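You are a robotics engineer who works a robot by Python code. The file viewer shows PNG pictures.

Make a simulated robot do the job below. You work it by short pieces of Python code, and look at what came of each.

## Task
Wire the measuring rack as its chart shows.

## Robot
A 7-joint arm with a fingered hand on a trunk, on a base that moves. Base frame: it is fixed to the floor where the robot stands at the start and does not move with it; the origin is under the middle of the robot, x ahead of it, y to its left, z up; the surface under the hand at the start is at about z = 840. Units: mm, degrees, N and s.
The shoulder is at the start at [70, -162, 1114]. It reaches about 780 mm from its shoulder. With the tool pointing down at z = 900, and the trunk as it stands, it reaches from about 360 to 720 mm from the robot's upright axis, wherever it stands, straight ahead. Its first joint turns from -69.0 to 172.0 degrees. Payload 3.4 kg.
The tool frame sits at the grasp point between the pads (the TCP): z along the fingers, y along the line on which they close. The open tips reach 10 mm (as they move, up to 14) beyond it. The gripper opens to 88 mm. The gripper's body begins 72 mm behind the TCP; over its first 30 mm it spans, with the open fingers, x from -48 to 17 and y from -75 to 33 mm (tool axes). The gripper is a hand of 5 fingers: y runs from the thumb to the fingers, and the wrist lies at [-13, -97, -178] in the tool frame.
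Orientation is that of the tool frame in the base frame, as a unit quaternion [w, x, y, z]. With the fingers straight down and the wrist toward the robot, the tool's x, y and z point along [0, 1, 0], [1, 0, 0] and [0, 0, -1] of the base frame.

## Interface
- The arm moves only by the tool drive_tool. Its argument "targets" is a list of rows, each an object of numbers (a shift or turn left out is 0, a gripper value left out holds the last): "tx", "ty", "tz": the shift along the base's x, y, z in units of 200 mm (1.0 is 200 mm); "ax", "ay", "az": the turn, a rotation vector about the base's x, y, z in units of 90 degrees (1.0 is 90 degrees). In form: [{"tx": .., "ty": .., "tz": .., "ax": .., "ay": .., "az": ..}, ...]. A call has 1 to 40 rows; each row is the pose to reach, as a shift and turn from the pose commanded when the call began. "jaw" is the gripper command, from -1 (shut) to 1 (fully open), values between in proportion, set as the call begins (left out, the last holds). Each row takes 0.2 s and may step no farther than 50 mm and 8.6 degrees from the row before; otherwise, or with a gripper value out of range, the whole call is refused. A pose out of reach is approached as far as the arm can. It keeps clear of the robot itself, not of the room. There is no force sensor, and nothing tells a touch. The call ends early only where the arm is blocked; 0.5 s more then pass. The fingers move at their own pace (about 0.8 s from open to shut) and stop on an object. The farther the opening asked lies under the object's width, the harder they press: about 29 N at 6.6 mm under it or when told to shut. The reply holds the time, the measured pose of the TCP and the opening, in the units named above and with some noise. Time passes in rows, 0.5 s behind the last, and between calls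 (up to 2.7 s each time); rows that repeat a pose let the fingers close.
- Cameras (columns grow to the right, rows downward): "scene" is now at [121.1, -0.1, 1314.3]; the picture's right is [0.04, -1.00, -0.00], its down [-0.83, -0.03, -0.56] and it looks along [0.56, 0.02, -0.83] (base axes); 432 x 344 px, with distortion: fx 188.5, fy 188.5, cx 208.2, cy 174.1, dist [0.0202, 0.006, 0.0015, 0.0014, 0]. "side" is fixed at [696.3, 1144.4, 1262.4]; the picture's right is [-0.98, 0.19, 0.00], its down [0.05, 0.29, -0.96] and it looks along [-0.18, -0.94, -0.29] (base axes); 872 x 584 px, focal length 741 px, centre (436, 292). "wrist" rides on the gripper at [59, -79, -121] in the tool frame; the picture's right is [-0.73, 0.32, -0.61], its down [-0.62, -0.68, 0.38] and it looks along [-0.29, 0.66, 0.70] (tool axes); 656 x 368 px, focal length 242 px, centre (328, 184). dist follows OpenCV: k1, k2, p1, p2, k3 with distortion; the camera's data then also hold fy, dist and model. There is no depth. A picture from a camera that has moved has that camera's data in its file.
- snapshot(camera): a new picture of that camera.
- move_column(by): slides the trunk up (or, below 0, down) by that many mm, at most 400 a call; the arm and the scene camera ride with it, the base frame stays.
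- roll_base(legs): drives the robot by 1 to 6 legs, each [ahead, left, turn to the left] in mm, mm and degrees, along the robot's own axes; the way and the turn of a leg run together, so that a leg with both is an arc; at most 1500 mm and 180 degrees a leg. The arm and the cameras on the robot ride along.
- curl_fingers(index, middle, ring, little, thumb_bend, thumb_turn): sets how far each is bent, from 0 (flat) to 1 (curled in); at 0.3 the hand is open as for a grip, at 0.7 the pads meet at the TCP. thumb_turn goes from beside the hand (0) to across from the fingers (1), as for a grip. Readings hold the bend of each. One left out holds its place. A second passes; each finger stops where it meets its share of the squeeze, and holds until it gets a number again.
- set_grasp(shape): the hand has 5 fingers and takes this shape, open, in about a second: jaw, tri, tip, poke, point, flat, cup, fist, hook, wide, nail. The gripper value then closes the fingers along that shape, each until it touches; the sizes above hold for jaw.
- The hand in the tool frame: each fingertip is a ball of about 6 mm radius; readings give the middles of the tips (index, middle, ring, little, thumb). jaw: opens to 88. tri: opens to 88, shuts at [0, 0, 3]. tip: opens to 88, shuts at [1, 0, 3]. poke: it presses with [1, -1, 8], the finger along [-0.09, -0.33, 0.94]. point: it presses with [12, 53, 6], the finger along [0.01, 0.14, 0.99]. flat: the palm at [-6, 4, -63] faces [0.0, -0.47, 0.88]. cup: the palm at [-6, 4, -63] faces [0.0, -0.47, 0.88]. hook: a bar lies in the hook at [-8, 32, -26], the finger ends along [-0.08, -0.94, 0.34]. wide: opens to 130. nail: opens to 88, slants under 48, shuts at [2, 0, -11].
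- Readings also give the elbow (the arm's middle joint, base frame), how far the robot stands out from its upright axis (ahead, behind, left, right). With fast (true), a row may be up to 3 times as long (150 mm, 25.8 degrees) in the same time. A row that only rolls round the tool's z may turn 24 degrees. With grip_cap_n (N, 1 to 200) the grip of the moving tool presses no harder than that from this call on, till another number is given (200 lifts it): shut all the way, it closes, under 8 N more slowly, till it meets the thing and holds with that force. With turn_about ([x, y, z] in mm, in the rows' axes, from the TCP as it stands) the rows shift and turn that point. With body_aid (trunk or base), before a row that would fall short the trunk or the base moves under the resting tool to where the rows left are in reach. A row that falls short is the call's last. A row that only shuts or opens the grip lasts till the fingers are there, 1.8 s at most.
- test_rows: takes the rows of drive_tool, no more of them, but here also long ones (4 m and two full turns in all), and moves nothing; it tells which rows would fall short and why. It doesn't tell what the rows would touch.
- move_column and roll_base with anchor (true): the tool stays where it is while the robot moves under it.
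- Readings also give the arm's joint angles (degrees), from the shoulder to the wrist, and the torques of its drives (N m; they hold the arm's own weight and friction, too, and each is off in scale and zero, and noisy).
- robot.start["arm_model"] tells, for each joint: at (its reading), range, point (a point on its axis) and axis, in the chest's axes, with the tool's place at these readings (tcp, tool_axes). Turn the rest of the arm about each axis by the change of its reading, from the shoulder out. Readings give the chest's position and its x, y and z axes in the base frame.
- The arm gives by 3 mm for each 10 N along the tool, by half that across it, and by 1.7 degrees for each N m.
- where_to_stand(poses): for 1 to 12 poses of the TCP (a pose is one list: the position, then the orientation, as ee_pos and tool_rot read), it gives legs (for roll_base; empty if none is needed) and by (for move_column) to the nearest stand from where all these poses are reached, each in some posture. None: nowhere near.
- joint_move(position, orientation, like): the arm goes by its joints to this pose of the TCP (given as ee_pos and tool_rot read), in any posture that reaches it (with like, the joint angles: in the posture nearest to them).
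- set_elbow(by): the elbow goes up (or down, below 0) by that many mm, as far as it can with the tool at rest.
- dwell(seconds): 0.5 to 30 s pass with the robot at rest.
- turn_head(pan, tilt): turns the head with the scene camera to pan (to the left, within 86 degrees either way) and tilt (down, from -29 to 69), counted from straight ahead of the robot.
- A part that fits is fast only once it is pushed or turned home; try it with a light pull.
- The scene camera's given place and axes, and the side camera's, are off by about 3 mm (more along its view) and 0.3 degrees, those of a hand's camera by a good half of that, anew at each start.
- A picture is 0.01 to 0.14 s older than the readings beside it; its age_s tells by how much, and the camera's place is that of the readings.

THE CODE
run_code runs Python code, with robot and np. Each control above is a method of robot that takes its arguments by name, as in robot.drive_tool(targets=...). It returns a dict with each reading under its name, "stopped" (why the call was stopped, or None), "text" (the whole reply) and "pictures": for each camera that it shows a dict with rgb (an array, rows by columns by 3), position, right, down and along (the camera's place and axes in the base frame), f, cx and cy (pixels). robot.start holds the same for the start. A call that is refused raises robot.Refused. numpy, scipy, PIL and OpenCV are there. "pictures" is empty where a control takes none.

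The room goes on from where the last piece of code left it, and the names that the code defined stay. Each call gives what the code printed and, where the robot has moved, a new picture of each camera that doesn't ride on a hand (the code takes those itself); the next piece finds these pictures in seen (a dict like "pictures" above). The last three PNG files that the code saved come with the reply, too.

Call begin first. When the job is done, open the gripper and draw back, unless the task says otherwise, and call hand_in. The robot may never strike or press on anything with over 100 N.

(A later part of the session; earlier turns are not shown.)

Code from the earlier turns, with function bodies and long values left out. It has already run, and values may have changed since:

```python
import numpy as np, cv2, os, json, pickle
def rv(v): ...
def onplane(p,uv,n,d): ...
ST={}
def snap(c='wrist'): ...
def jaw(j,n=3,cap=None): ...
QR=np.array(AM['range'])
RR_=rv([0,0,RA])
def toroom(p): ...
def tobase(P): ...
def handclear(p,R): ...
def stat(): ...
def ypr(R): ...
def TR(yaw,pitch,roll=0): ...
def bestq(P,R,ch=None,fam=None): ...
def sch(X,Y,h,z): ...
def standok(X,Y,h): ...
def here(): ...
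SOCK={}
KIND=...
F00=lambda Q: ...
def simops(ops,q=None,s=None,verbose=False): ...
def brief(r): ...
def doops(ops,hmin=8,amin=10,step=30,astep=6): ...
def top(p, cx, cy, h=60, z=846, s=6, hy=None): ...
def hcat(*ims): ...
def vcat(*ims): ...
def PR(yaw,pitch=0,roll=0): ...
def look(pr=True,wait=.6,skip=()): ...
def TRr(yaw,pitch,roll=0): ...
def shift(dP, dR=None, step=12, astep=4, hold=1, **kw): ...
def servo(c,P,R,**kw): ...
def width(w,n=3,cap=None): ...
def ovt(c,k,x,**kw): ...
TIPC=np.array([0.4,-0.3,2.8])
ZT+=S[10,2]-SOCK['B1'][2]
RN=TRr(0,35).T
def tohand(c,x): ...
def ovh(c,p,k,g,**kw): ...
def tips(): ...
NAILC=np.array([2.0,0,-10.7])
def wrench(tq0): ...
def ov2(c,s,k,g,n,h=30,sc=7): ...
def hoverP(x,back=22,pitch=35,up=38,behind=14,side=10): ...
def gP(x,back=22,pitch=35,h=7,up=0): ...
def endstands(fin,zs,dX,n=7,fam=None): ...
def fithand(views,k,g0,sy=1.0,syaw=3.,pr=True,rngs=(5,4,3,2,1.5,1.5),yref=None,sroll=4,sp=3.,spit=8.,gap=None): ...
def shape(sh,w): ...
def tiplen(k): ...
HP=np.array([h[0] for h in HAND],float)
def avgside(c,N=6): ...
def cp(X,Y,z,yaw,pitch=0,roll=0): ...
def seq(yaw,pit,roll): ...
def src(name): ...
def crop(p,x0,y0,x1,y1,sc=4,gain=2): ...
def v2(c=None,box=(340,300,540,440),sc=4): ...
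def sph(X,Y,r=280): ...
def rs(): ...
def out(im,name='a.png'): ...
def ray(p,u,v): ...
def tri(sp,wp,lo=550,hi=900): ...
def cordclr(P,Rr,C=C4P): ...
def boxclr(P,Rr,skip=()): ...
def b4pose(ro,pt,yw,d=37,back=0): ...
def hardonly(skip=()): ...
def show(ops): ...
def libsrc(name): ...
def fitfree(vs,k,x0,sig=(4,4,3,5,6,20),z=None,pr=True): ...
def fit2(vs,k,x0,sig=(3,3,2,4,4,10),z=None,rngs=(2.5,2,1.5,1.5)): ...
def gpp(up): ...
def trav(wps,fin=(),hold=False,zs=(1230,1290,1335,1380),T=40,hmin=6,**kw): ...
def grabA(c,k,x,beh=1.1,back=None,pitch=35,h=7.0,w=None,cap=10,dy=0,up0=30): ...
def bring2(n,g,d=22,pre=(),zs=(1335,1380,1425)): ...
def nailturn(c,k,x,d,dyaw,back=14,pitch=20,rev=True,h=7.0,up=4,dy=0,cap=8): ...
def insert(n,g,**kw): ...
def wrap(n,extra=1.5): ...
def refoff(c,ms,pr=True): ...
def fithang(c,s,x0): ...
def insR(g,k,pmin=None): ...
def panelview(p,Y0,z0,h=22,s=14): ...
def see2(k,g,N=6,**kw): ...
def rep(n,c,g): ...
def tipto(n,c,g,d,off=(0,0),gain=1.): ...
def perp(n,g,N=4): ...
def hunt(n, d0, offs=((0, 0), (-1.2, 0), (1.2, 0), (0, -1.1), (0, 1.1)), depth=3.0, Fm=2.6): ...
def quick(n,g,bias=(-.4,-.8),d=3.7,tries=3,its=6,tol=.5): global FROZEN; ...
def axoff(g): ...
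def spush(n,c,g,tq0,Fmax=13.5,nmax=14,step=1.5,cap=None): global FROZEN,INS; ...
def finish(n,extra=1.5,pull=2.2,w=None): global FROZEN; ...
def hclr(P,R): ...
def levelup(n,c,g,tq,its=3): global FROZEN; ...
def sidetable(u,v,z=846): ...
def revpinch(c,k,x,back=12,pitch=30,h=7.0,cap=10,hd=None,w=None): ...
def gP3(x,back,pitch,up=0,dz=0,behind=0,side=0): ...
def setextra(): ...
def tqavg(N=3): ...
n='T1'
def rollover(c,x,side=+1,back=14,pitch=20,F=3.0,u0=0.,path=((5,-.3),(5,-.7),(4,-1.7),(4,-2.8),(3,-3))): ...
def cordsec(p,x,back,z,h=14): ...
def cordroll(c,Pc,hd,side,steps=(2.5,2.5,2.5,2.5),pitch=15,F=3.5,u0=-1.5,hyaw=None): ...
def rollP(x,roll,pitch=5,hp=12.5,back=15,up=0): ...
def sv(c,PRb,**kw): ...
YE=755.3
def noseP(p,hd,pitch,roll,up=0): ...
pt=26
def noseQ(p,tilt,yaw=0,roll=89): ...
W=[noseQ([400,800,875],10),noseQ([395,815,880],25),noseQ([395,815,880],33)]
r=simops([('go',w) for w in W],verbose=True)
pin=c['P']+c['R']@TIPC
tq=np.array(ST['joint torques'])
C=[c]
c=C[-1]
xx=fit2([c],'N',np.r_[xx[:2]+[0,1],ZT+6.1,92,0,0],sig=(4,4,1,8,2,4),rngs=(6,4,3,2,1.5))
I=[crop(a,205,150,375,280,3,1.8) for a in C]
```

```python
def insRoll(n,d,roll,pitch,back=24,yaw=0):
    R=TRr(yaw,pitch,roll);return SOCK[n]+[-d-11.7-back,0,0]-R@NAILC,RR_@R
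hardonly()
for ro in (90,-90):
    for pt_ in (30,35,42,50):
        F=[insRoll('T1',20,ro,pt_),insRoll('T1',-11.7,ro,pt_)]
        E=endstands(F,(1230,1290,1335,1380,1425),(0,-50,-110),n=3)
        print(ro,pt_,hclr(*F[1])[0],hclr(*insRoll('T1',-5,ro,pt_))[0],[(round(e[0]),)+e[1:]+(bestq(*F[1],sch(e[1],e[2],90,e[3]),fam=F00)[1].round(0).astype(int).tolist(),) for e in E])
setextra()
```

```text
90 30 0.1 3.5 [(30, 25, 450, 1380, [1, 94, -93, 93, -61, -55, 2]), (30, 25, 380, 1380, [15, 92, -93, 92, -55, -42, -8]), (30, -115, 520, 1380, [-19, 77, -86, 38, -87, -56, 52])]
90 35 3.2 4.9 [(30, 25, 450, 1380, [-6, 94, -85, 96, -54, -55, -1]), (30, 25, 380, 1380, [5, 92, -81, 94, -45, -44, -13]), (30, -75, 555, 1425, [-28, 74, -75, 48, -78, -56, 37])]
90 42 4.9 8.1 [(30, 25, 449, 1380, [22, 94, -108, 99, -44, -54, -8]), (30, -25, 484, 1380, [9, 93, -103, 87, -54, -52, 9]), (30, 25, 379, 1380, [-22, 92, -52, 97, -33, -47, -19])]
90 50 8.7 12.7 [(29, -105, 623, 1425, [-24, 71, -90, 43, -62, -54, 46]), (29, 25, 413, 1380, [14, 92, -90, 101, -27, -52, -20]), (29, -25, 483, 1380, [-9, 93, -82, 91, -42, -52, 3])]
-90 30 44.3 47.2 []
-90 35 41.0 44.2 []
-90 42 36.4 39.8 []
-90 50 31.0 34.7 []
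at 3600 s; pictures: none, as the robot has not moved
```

```python
doops([('go',noseQ([370,800,880],0)),('go',noseQ([385,785,915],0,roll=60))],hmin=-40,step=12,astep=4)
x0=np.array([364,761,107.])
Ph,Rh=hoverP(x0,22,pitch=35)
ops=trav([(np.array([390,760,940.]),TR(-50,22,25)),(np.array([390,730,940.]),TR(10,20)),(np.array([385,730,920.]),TR(70,28)),(Ph+[0,0,10],Rh)],[gP(x0,22,35)],zs=(1335,1380),hmin=5)
shape('nail',22);stat();c=look(pr=False)
x=fit2([c],'N',np.r_[x0[:2],ZT+8.3,x0[2],0,90],sig=(5,5,.3,8,2,2),z=ZT+8.3,rngs=(7,5,4,3,2,1.5));print(x.round(1))
out(hcat(crop(c,0,0,656,368,1.5,1.6),ovt(c,'N',x,h=45,s=6,gain=2)))
```

```text
travel A [-145.  574.   90. 1382.] mm 8 21 arm 57 61 hand 44 ex 57 q [   9.   66. -112.   68.  -50.  -59. -124.]
t 3618.6 P [383.2 735.7 884.6] ypr [107.2  34.6   0.2] q [  10.   76. -112.   80.  -53.  -60. -126.] elb [ 306.  650. 1284.] w 23.0 stand [-145.  574.   90. 1380.] clr ('chart', 59.0)
fit n [40] med 0.19
[362.1 759.5 847.6 111.2  20.3 108.1]
at 3619 s; pictures: scene, side, a.png
```

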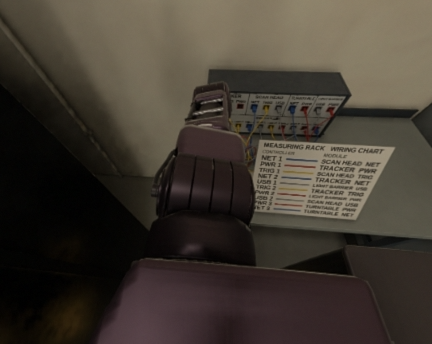

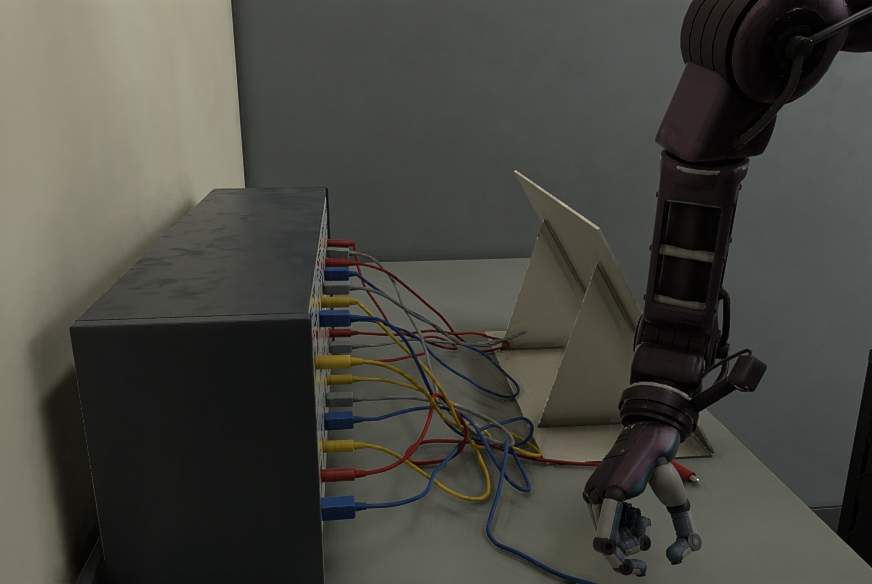

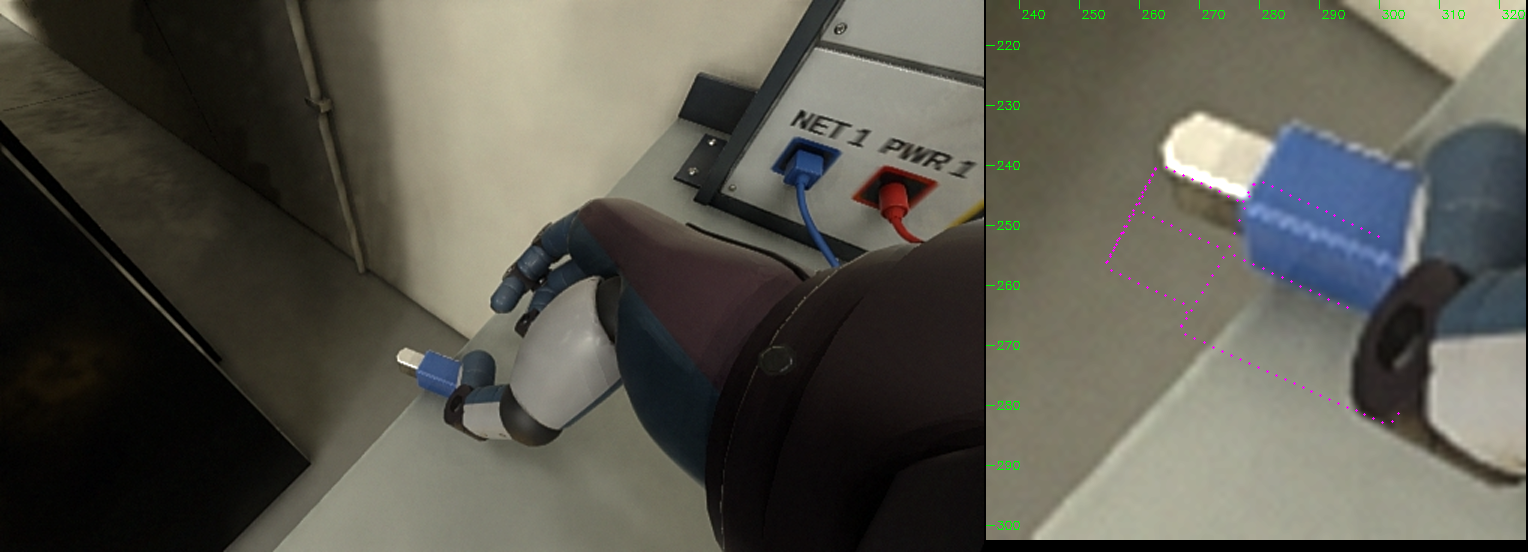

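```python
A=PR(107);shift(-A[:,0]*14+A[:,1]*14+[0,0,-4]);c=look(pr=True)
P0=toroom(np.atleast_2d(onplane(look(pr=False),[(1,1)],np.array([0,0,1.]),848)))[0]
best=None
for dx in (8,11,14):
    for dy in (0,3):
        xx=fit2([c],'N',np.r_[362+dx,760+dy,ZT+8.3,108,0,90],sig=(5,5,.3,5,.7,1),z=ZT+8.3,rngs=(5,4,3,2,1.5));print(xx.round(1))
x=xx
out(ovt(c,'N',x,h=45,s=8,gain=2))
```

```text
loc 40 [-0.63 -0.54  0.59  0.26  0.02 -0.04] rms 0.13
fit n [148] med 0.23
[372.6 760.5 847.6 104.7  -1.7  87.5]
fit n [148] med 0.23
[372.6 760.5 847.6 104.7  -1.8  87.5]
fit n [148] med 0.22
[372.6 760.5 847.6 104.7  -1.7  87.5]
fit n [148] med 0.23
[372.6 760.5 847.6 104.7  -1.8  87.5]
fit n [148] med 0.22
[372.6 760.5 847.6 104.7  -1.7  87.5]
fit n [148] med 0.23
[372.6 760.5 847.6 104.7  -1.7  87.5]
at 3621 s; pictures: scene, side, a.png
```

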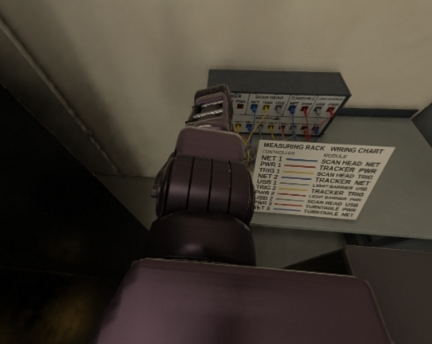

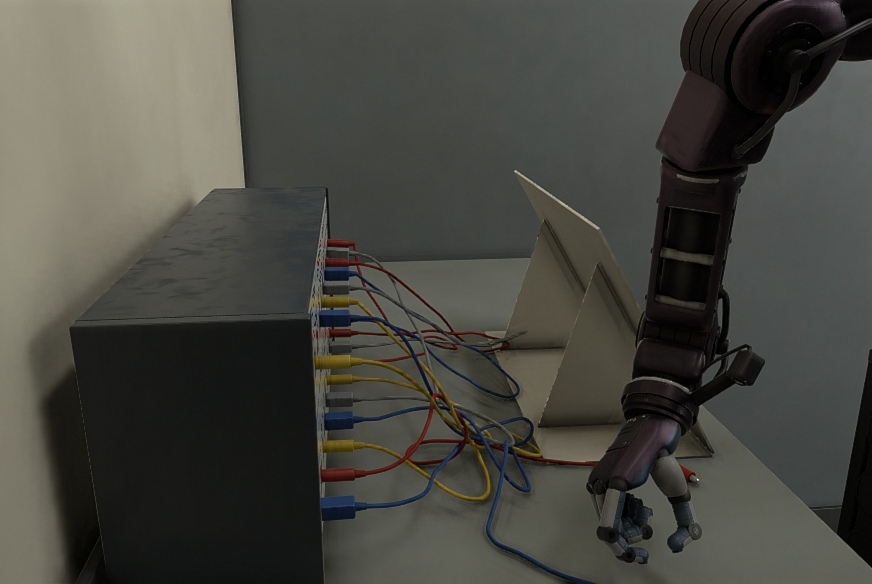

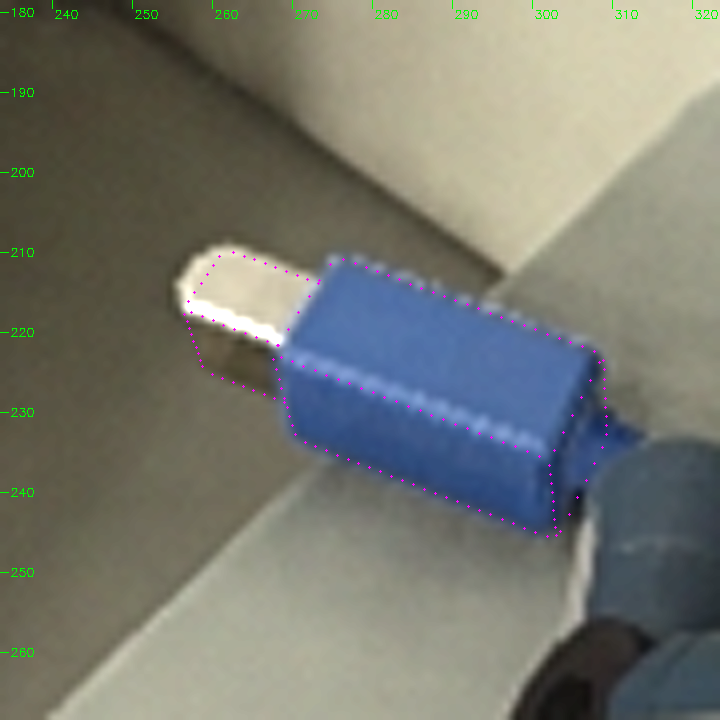

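```python
x[4]=0;x[5]=-90;pt_=36
def gp_(up):
    R=TRr(x[3],pt_);q_=x[:3]-PR(x[3])[:,0]*22.5+[0,0,up];return q_-R@(NAILC+[0,-1,0]),R
servo(c,*gp_(20));c=look(pr=False,wait=.5);servo(c,*gp_(3),step=6);c=look(pr=False,wait=.5);tq=np.array(ST['joint torques'])
servo(c,*gp_(0));c0=look(pr=False,wait=.5);print('down err',(gp_(0)[0]-c0['P']).round(1),'F',wrench(tq).round(1))
jaw(-1,6,cap=5);jaw(-1,2,cap=11);c1=look(pr=False,wait=0);g=tohand(c1,x);print(g.round(1),tips())
g[1]=(ST['fingertips'][0][1]+ST['fingertips'][4][1])/2-.5
shift([0,0,25],step=6);c=look(pr=False,wait=.5);g=fithand([(c,c)],'N',g,sy=.7,syaw=1.5,pr=False,rngs=(4,3,2,1.5),sroll=1.5);print('hold',g.round(1),tips())
out(hcat(ovt(c0,'N',x,h=40,s=6,gain=2),ovh(c,c,'N',g,h=40,s=6,gain=2)));stat()
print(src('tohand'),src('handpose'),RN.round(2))
```

```text
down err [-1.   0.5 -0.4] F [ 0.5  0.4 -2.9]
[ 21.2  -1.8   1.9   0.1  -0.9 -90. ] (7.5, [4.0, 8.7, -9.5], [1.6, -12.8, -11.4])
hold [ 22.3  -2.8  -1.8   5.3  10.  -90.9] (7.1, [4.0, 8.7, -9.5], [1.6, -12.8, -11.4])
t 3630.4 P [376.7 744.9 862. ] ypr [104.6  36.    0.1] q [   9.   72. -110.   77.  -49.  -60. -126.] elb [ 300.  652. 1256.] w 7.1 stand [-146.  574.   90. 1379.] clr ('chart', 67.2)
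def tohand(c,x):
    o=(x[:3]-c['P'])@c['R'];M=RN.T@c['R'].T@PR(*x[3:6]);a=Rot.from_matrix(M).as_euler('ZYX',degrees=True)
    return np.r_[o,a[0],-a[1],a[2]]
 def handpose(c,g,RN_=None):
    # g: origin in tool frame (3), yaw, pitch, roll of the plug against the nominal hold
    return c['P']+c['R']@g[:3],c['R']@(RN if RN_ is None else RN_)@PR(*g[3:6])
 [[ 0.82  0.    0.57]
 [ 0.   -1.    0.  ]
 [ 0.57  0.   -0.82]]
at 3630 s; pictures: scene, side, a.png
```

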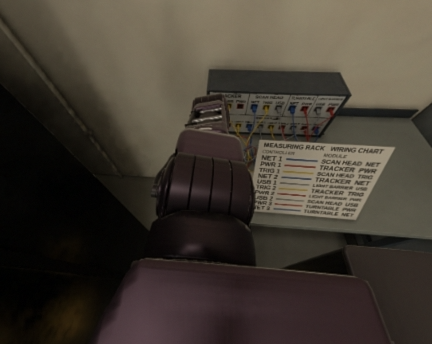

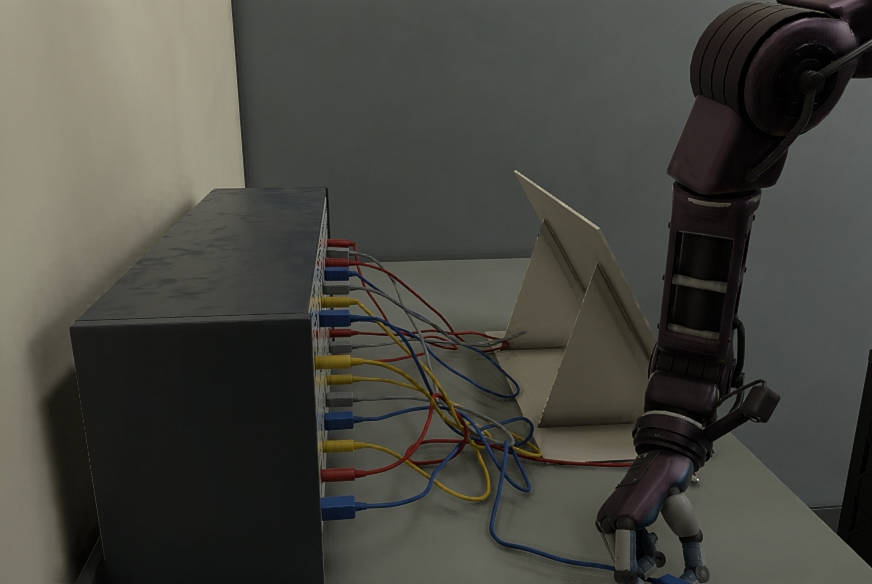

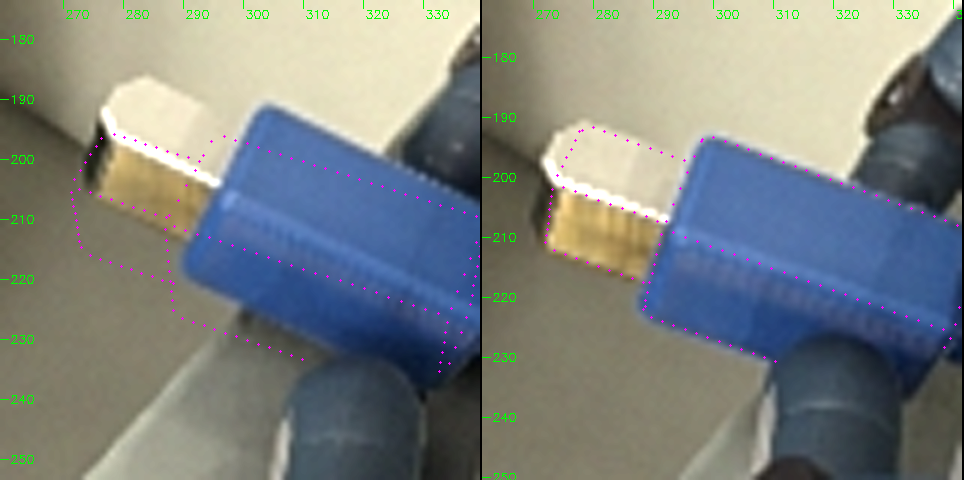

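```python
shift([12,-32,0],step=8);c=look(pr=False,wait=.5)
z=(c['P']+c['R']@NAILC)[2];shift([0,0,ZT+12.5-z],step=5);shift([0,0,-1.5]);tq=np.array(ST['joint torques']);H=[]
for i in range(7):
    shift([0,0,-1]);w=wrench(tq);H.append(float(w[2].round(1)))
    if w[2]<-6.5: break
c0=look(pr=False,wait=.5);g0=fithand([(c0,c0)],'N',g,sy=.7,syaw=2,pr=False,rngs=(4,3,2,1.5),sroll=1.5);print(H,((c0['P']+c0['R']@NAILC)[2]-ZT).round(1),g0.round(1))
shift([0,0,30],step=6);c=look(pr=False,wait=.5);g=fithand([(c,c)],'N',g0,sy=.7,syaw=2,pr=False,rngs=(4,3,2,1.5),sroll=1.5);print('hold',g.round(1),tips())
out(hcat(ovh(c0,c0,'N',g0,h=40,s=6,gain=2),ovh(c,c,'N',g,h=40,s=6,gain=2)));stat()
```

```text
[-0.3, -1.1, -0.1, -1.3, -3.2, -5.9, -7.1] 7.2 [ 24.   -5.2  -4.4   7.8   9.7 -92. ]
hold [ 22.6  -3.8  -2.7   7.2  10.5 -91.5] (7.3, [4.0, 8.7, -9.5], [1.9, -12.4, -11.2])
t 3640.3 P [388.6 712.  863.1] ypr [104.7  36.   -0.3] q [   4.   71. -110.   73.  -52.  -63. -120.] elb [ 296.  640. 1253.] w 7.3 stand [-145.  575.   90. 1381.] clr ('chart', 36.9)
at 3640 s; pictures: scene, side, a.png
```

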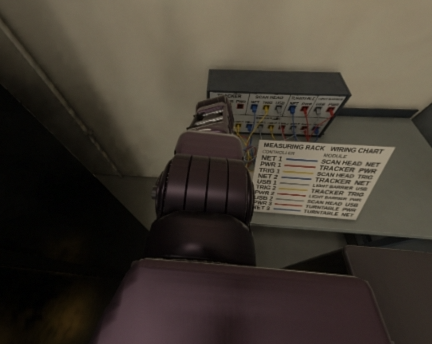

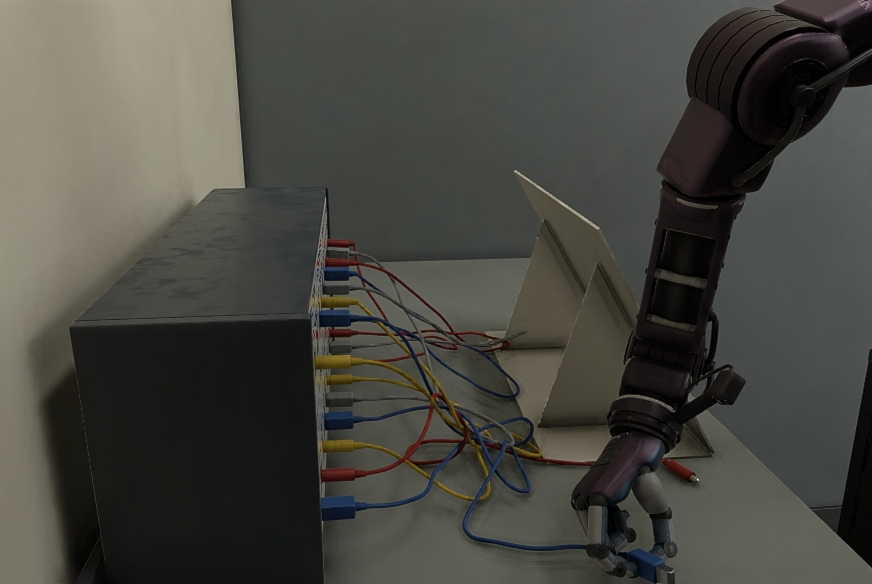

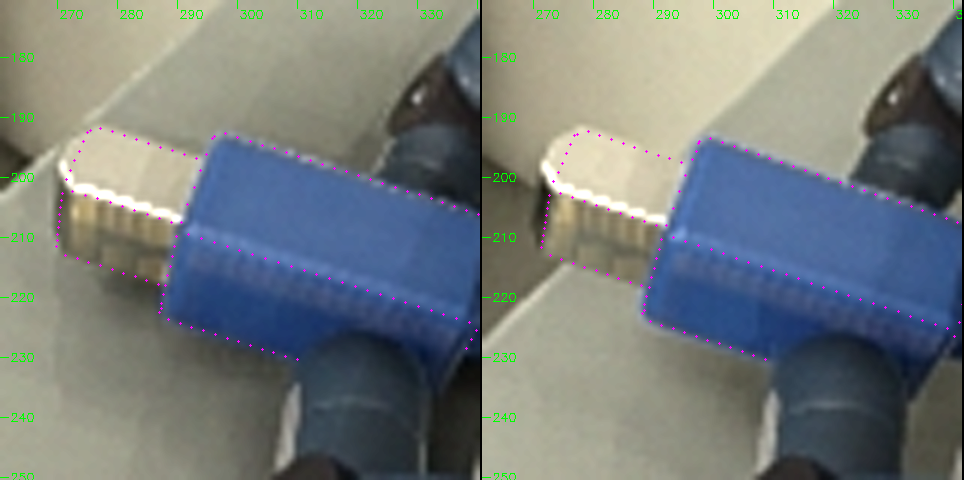

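```python
ops=[('go',(np.array([410,715,900.]),TR(90,35)),(np.array([450,715,940.]),TR(50,33)),(np.array([480,705,970.]),TR(15,33)))]
r=simops(ops);print(brief(r))
doops(ops,hmin=5,step=14,astep=4)
c,s,g=see2('N',np.r_[g[:3],3,4,-90],rngs=(5,4,3,2,1.5),spit=10,syaw=6);print(g.round(1),tips());stat()
out(hcat(ov2(c,s,'N',g,n,h=36,sc=7),crop(s,340,330,640,584,2.2,1.6)))
```

```text
{'ok': True, 'mm': 15, 'arm': 48, 'hand': 43, 'leg': 999, 'q': array([  27.,   88.,  -91.,   89.,   51.,  -66., -154.]), 'me': 15, 's': array([-145.,  575.,   90., 1381.])}
[ 22.8  -3.5  -3.2   8.8  14.4 -94.5] (7.0, [4.0, 8.7, -9.5], [2.1, -13.4, -12.1])
t 3646.0 P [481.3 706.4 972.4] ypr [15.  33.2  0.2] q [  24.   89.  -88.   90.   50.  -67. -154.] elb [ 322.  654. 1350.] w 7.0 stand [-145.  576.   90. 1381.] clr ('chart', 202.4)
at 3646 s; pictures: scene, side, a.png
```

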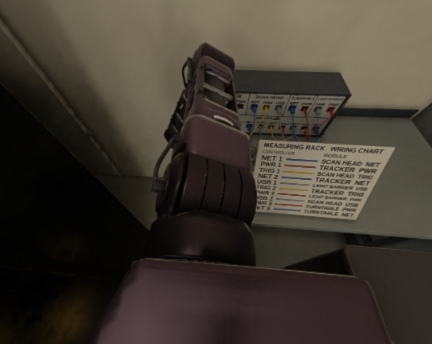

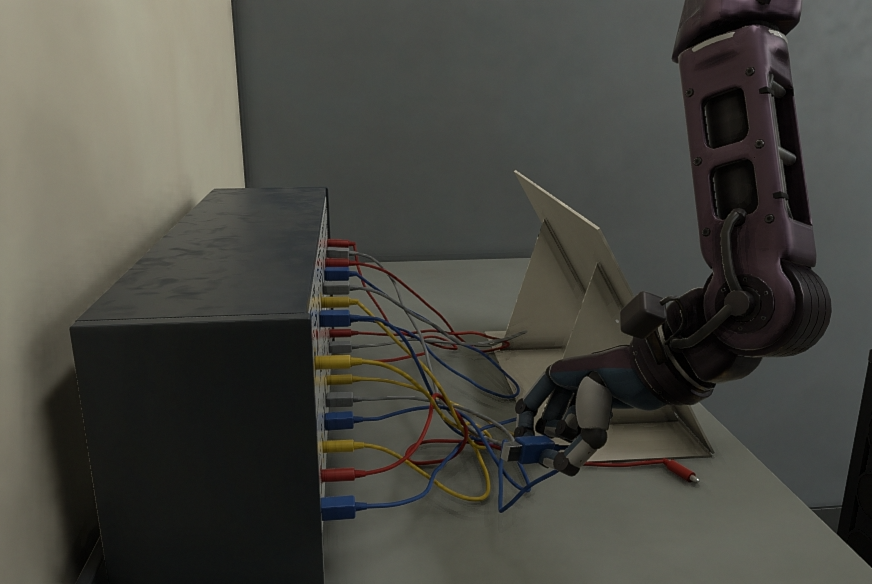

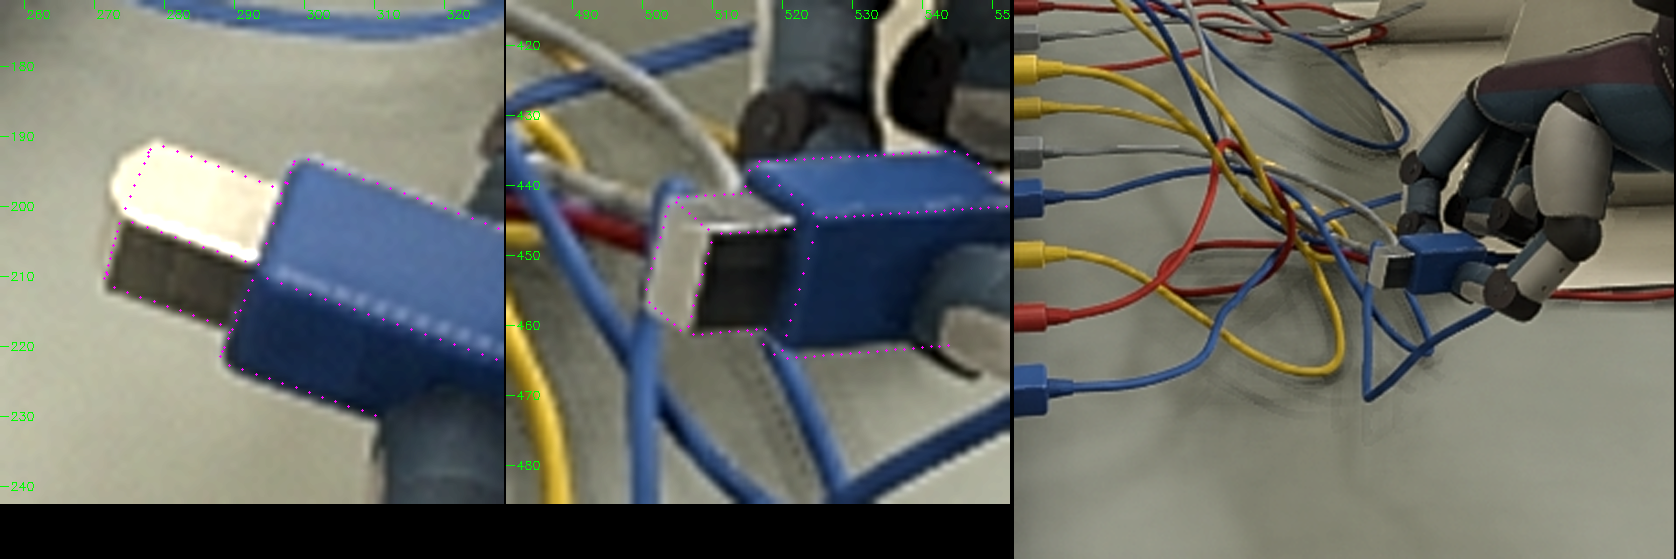

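```python
c,s,g=see2('N',g,N=4)
rep('T1',c,g);stat()
from PIL import Image
Image.fromarray(c['rgb']).resize((1312,736),Image.LANCZOS).save('/tmp/a1.png')
Image.fromarray(s['rgb']).save('/tmp/a2.png')
Image.fromarray(snap('scene')['rgb']).resize((864,688),Image.LANCZOS).save('/tmp/a3.png')
```

```text
T1 tip [-139.22   73.8   -24.68] ang [ 23.7  12.5 -94.1] g [ 22.9  -3.5  -3.2   8.8  14.4 -94.6] loc 56 [-0.9   1.04  0.38 -0.15 -0.02  0.05]
t 3646.5 P [481.3 706.3 972.3] ypr [15.  33.2  0.2] q [  24.   89.  -88.   90.   50.  -67. -154.] elb [ 322.  654. 1350.] w 7.0 stand [-145.  576.   90. 1381.] clr ('chart', 202.4)
at 3646 s; pictures: scene, side, a1.png, a2.png, a3.png
```

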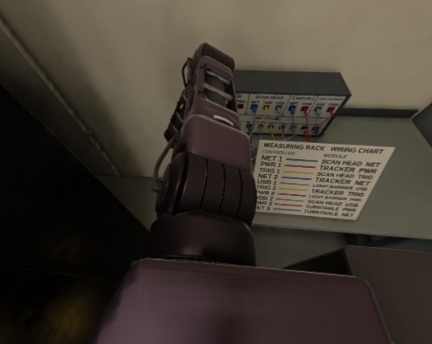

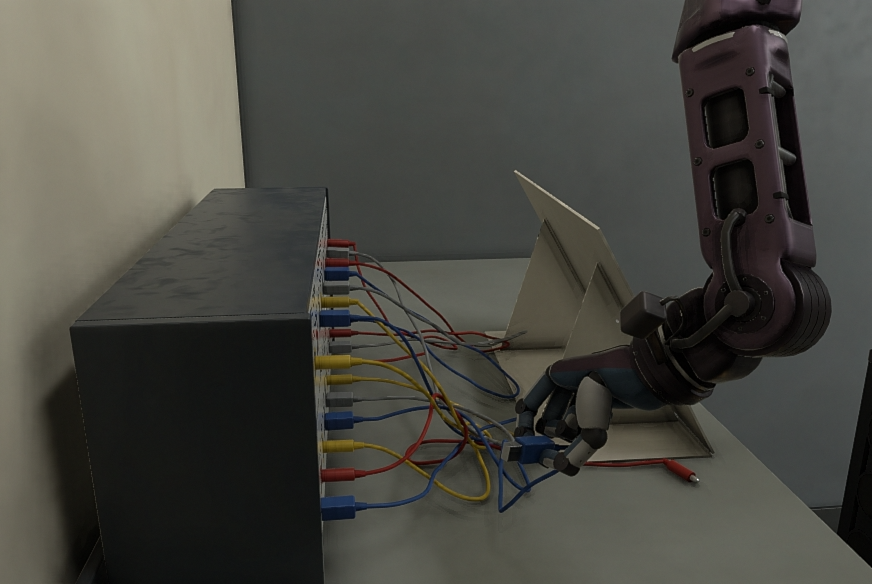

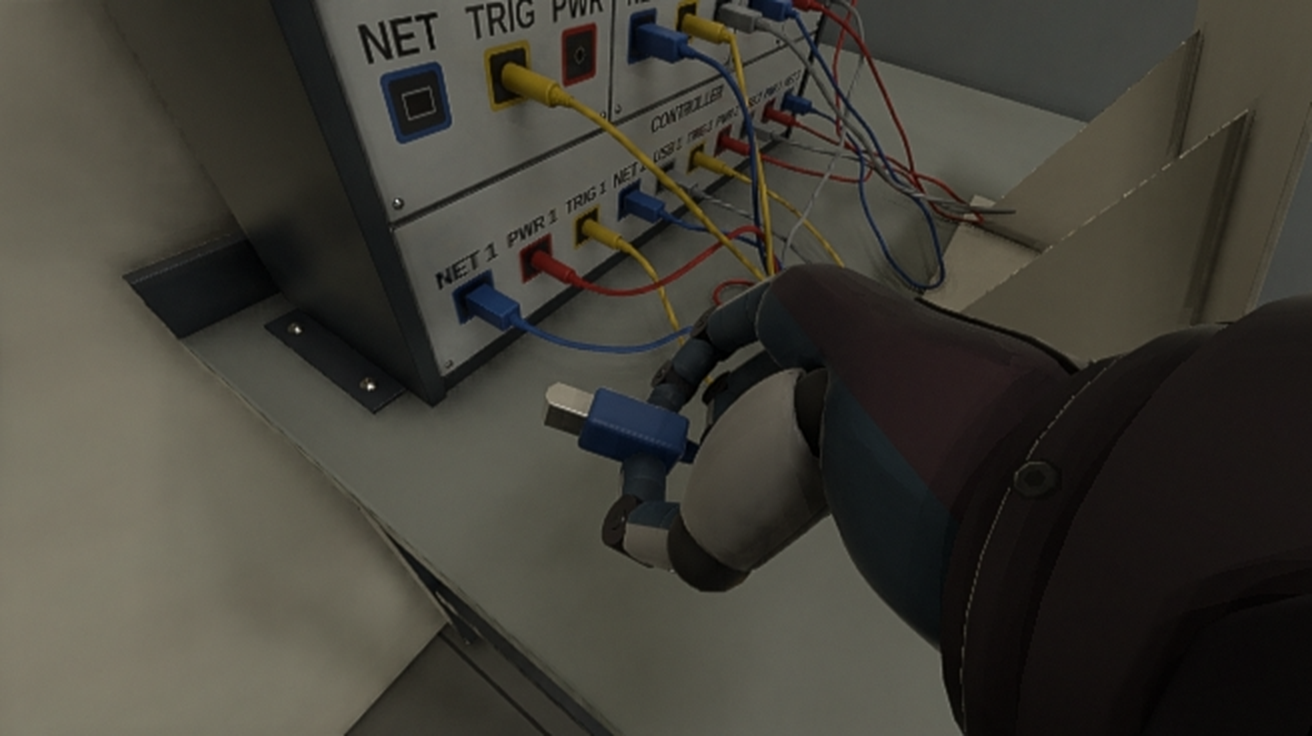

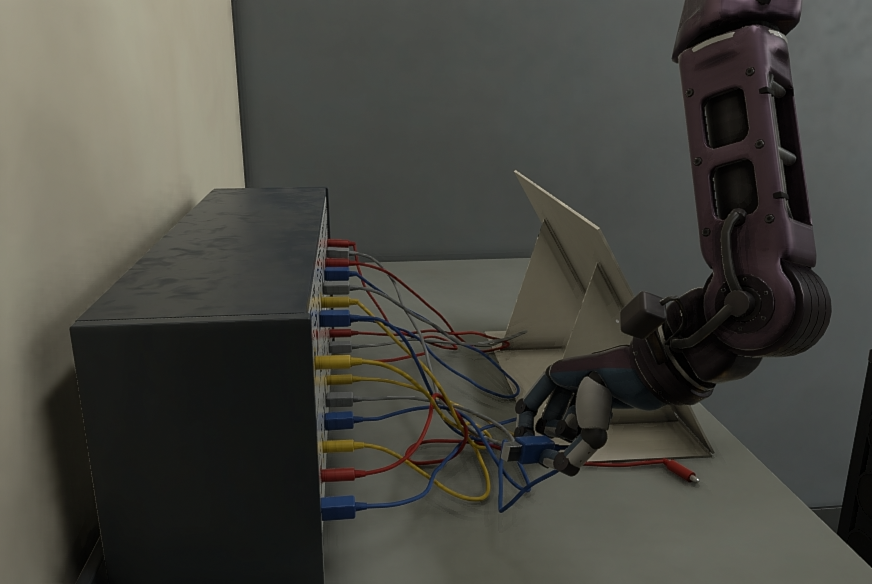

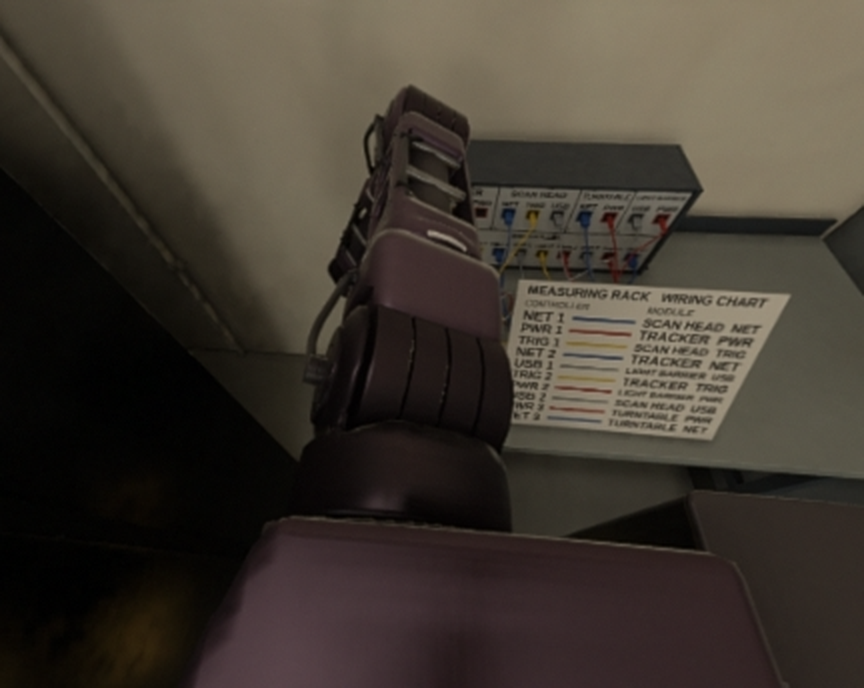

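```python
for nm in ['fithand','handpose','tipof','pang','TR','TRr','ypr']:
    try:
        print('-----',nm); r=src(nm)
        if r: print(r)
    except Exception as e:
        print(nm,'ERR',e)
print(HP)
print(ST['fingertips'])
Rp=RN@PR(*g[3:6]);R=Rp.T
print('R room cols',R.round(2))
```

```text
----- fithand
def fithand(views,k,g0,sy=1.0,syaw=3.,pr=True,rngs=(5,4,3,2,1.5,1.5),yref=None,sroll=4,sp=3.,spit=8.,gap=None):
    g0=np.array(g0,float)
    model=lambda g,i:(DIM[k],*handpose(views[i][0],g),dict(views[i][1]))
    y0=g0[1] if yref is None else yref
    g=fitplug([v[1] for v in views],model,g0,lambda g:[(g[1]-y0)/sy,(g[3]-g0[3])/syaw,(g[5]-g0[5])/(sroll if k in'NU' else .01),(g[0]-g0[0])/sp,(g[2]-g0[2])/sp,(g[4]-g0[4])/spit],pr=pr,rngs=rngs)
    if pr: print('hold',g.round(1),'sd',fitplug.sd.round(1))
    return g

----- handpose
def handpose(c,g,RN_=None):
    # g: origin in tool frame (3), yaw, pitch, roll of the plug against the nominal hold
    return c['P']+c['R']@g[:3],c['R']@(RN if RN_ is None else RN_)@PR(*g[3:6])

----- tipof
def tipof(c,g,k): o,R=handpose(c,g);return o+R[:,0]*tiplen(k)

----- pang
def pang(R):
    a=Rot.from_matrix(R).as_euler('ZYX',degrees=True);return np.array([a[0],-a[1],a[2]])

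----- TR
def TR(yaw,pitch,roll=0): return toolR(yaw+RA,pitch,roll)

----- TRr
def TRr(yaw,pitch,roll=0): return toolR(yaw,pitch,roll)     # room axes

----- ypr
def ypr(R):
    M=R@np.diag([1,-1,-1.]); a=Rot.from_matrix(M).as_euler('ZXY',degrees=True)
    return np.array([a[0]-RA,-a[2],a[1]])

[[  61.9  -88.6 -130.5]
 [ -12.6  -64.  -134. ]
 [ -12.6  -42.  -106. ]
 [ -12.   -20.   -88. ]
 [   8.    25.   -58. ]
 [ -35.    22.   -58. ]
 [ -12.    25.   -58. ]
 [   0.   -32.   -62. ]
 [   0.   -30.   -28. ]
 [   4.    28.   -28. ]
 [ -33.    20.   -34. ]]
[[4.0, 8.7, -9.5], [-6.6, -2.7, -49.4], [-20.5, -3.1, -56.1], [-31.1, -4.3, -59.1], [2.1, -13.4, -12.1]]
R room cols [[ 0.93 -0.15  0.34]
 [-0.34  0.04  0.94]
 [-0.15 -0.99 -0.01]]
at 3646 s; pictures: none, as the robot has not moved
```

```python
hardonly()
def insPr(n,g,d,dyaw=0,dpit=0,droll=0):
    k=KIND[n];Rp=RN@PR(*g[3:6]);R=PR(dyaw,dpit,droll)@Rp.T;t=g[:3]+Rp[:,0]*tiplen(k);return SOCK[n]+[-d,0,0]-R@t,RR_@R
fin=[insRoll('T1',20,90,35),insRoll('T1',0,90,33),insRoll('T1',-5,90,42),insRoll('T1',-11.7,90,48)]
for st in [(25,450,1380),(25,380,1380),(-25,484,1380),(-115,520,1380),(-75,555,1425),(-145,576,1381),(-70,520,1380),(-25,484,1425),(-25,484,1335),(-100,576,1381)]:
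    ch=sch(st[0],st[1],90,st[2]);print(st,[ (lambda r:(r[0],None if r[1] is None else r[1].round(0).tolist()))(bestq(P,R,ch)) for P,R in (fin[1],fin[3])])
print(QR.T)
for pit in (21,26,30,35,40,45):
    for d in (4,0,-5,-11.7):
        P,R=insRoll('T1',d,90,pit);print(pit,d,hclr(P,R)[0],round(min(handclear(tobase(P),R).values()),1),end=' | ')
    print()
```

```text
(25, 450, 1380) [(37.3, [-1.0, 94.0, -90.0, 97.0, -56.0, -56.0, -3.0]), (38.4, [12.0, 94.0, -97.0, 101.0, -35.0, -55.0, -11.0])]
(25, 380, 1380) [(48.0, [14.0, 93.0, -90.0, 96.0, -47.0, -45.0, -14.0]), (23.4, [54.0, 91.0, -124.0, 98.0, -24.0, -48.0, -27.0])]
(-25, 484, 1380) [(34.7, [-31.0, 92.0, -68.0, 84.0, -64.0, -58.0, 14.0]), (43.4, [-4.0, 93.0, -88.0, 90.0, -45.0, -52.0, 5.0])]
(-115, 520, 1380) [(37.5, [-17.0, 82.0, -89.0, 50.0, -79.0, -55.0, 43.0]), (39.9, [-5.0, 86.0, -95.0, 61.0, -63.0, -45.0, 35.0])]
(-75, 555, 1425) [(35.0, [-31.0, 75.0, -72.0, 51.0, -79.0, -57.0, 34.0]), (43.5, [-22.0, 79.0, -79.0, 62.0, -59.0, -51.0, 27.0])]
(-145, 576, 1381) [(-99, None), (36.3, [-10.0, 77.0, -107.0, 40.0, 115.0, 52.0, -125.0])]
(-70, 520, 1380) [(33.0, [-18.0, 87.0, -88.0, 69.0, -71.0, -59.0, 28.0]), (16.7, [6.0, 23.0, 106.0, 77.0, 34.0, -70.0, 116.0])]
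(-25, 484, 1425) [(40.4, [-15.0, 83.0, -81.0, 74.0, -66.0, -54.0, 14.0]), (44.8, [1.0, 85.0, -93.0, 80.0, -45.0, -51.0, 6.0])]
(-25, 484, 1335) [(39.0, [6.0, 100.0, -103.0, 92.0, -66.0, -55.0, 13.0]), (45.2, [13.0, 102.0, -102.0, 98.0, -46.0, -49.0, 2.0])]
(-100, 576, 1381) [(30.1, [135.0, 102.0, 117.0, 51.0, 99.0, 61.0, -139.0]), (39.2, [-27.0, 84.0, -83.0, 63.0, -61.0, -55.0, 36.0])]
[[ -66.  -23. -147.    2. -164.  -81. -172.]
 [ 170.  147.  147.  144.  164.   81.  172.]]
21 4 4.0 6.2 | 21 0 2.0 2.6 | 21 -5 -2.6 -1.6 | 21 -11.7 -8.5 -6.4 | 
26 4 5.7 17.1 | 26 0 4.0 13.3 | 26 -5 2.3 8.6 | 26 -11.7 -3.8 2.6 | 
30 4 7.5 26.0 | 30 0 5.3 22.2 | 30 -5 3.5 17.4 | 30 -11.7 0.1 11.1 | 
35 4 10.1 36.8 | 35 0 7.5 32.8 | 35 -5 4.9 27.8 | 35 -11.7 3.2 21.1 | 
40 4 13.0 38.1 | 40 0 10.2 34.1 | 40 -5 7.1 29.1 | 40 -11.7 4.3 22.4 | 
45 4 16.2 39.4 | 45 0 13.1 35.4 | 45 -5 9.7 30.4 | 45 -11.7 6.2 23.7 |
at 3646 s; pictures: none, as the robot has not moved
```

```python
rng=np.random.default_rng(0);res=[]
P0,R0=here()
import time;t0=time.time()
W=(np.array([545,680,1005.]),TR(5,35,85))
while time.time()-t0<40:
    r1=rng.uniform(10,60);y1=rng.uniform(-10,40);p1=rng.uniform(25,50)
    v1=(np.array([500,695,990.])+rng.uniform(-1,1,3)*[20,15,10],TR(y1,p1,r1))
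    Y1=rng.uniform(484,560);X1=rng.uniform(-145,-60)
    r2=rng.uniform(r1,85);v2=(np.array([525,685,1000.])+rng.uniform(-1,1,3)*[20,15,10],TR(rng.uniform(0,25),rng.uniform(28,45),r2))
    ops=[('go',v1),('anchor',X1,Y1),('go',v2),('anchor',-25,484),('go',W)]
    if not standok(X1,Y1,90): continue
    r=simops(ops)
    if not r['ok']: continue
    r2_=simops([('go',*fin)],q=r['q'],s=r['s'])
    if not r2_['ok']: continue
    res.append((min(r['mm'],r2_['mm'],25)+min(r['arm'],r2_['arm'],40)/4-abs(y1-15)/10,ops,r,r2_))
res.sort(key=lambda a:-a[0]);print(len(res))
for a in res[:3]: print(round(a[0],1),[(o[0],o[1][0].round(0),ypr(o[1][1]).round(0)) if o[0]=='go' else (o[0],round(o[1]),round(o[2])) for o in a[1]],brief(a[2]),brief(a[3]))
simops(res[0][1],verbose=True);
```

```text
384
30.8 [('go', array([499., 683., 992.]), array([27., 50., 29.])), ('anchor', -86, 549), ('go', array([ 524.,  693., 1002.]), array([ 4., 42., 73.])), ('anchor', -25, 484), ('go', array([ 545.,  680., 1005.]), array([ 5., 35., 85.]))] {'ok': True, 'mm': 22, 'arm': 44, 'hand': 70, 'leg': 94, 'q': array([  29.,   95., -118.,  101.,  -56.,  -52.,  -11.]), 'me': 29, 's': array([ -25.,  484.,   90., 1381.])} {'ok': True, 'mm': 24, 'arm': 56, 'hand': 7, 'leg': 999, 'q': array([  30.,   94., -119.,   90.,  -45.,  -50.,    3.]), 'me': 28, 's': array([ -25.,  484.,   90., 1381.])}
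30.5 [('go', array([507., 698., 989.]), array([10., 48., 55.])), ('anchor', -117, 518), ('go', array([524., 682., 995.]), array([ 2., 45., 64.])), ('anchor', -25, 484), ('go', array([ 545.,  680., 1005.]), array([ 5., 35., 85.]))] {'ok': True, 'mm': 21, 'arm': 44, 'hand': 70, 'leg': 94, 'q': array([  32.,   95., -121.,  101.,  -56.,  -52.,  -11.]), 'me': 26, 's': array([ -25.,  484.,   90., 1381.])} {'ok': True, 'mm': 21, 'arm': 56, 'hand': 7, 'leg': 999, 'q': array([  33.,   94., -122.,   90.,  -46.,  -50.,    3.]), 'me': 25, 's': array([ -25.,  484.,   90., 1381.])}
30.4 [('go', array([486., 700., 985.]), array([ 9., 50., 53.])), ('anchor', -105, 538), ('go', array([507., 679., 992.]), array([17., 36., 54.])), ('anchor', -25, 484), ('go', array([ 545.,  680., 1005.]), array([ 5., 35., 85.]))] {'ok': True, 'mm': 21, 'arm': 44, 'hand': 70, 'leg': 94, 'q': array([  30.,   95., -119.,  101.,  -56.,  -52.,  -11.]), 'me': 28, 's': array([ -25.,  484.,   90., 1381.])} {'ok': True, 'mm': 23, 'arm': 56, 'hand': 7, 'leg': 999, 'q': array([  31.,   94., -120.,   90.,  -46.,  -50.,    3.]), 'me': 27, 's': array([ -25.,  484.,   90., 1381.])}
   go True [499. 683. 992.] [  19.   97. -105.   97.   -1.  -42.  -91.] 22 108 103
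   anchor True [499. 683. 992.] [  20.   97. -102.  109.    4.  -55.  -97.] 22 108 103
   go True [ 524.  693. 1002.] [  28.   98. -118.   99.  -44.  -43.  -18.] 22 60 95
   anchor True [ 524.  693. 1002.] [  31.   96. -109.  112.  -23.  -49.  -43.] 22 60 95
   go True [ 545.  680. 1005.] [  29.   95. -118.  101.  -56.  -52.  -11.] 22 44 70
at 3646 s; pictures: none, as the robot has not moved
```

```python
ops=[('go',([495,695,985],TR(12,45,40))),('anchor',-95,545),('go',([515,690,995],TR(8,40,70)))]
print(brief(simops(ops,verbose=True)))
doops(ops,step=15,astep=4);stat()
c,s,g=see2('N',g,N=4,sp=4,spit=12);rep('T1',c,g);print(tips())
Image.fromarray(c['rgb']).resize((1312,736),Image.LANCZOS).save('/tmp/a1.png')
out(ov2(c,s,'N',g,'T1'))
```

```text
go True [495. 695. 985.] [  23.   98. -105.   96.    8.  -33.  -86.] 21 128 121
   anchor True [495. 695. 985.] [  24.   98. -100.  106.   13.  -45.  -91.] 21 128 121
   go True [515. 690. 995.] [  33.   98. -123.   97.  -49.  -39.  -20.] 21 55 89
{'ok': True, 'mm': 21, 'arm': 55, 'hand': 89, 'leg': 122, 'q': array([  33.,   98., -123.,   97.,  -49.,  -39.,  -20.]), 'me': 24, 's': array([ -95.,  545.,   90., 1381.])}
t 3652.7 P [514.9 690.1 994.1] ypr [ 7.6 39.7 70.3] q [  38.   99. -127.   97.  -49.  -38.  -21.] elb [ 371.  584. 1393.] w 7.0 stand [ -96.  545.   90. 1381.] clr ('chart', 54.9)
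T1 tip [-100.77   29.99   -6.45] ang [ -7.2  13.5 -15.5] g [ 23.   -4.2  -3.6   8.1  13.7 -88. ] loc 71 [ 0.88 -1.45  1.09 -0.09  0.07 -0.01]
(7.0, [4.0, 8.7, -9.5], [2.1, -13.4, -12.1])
at 3653 s; pictures: scene, side, a1.png, a.png
```

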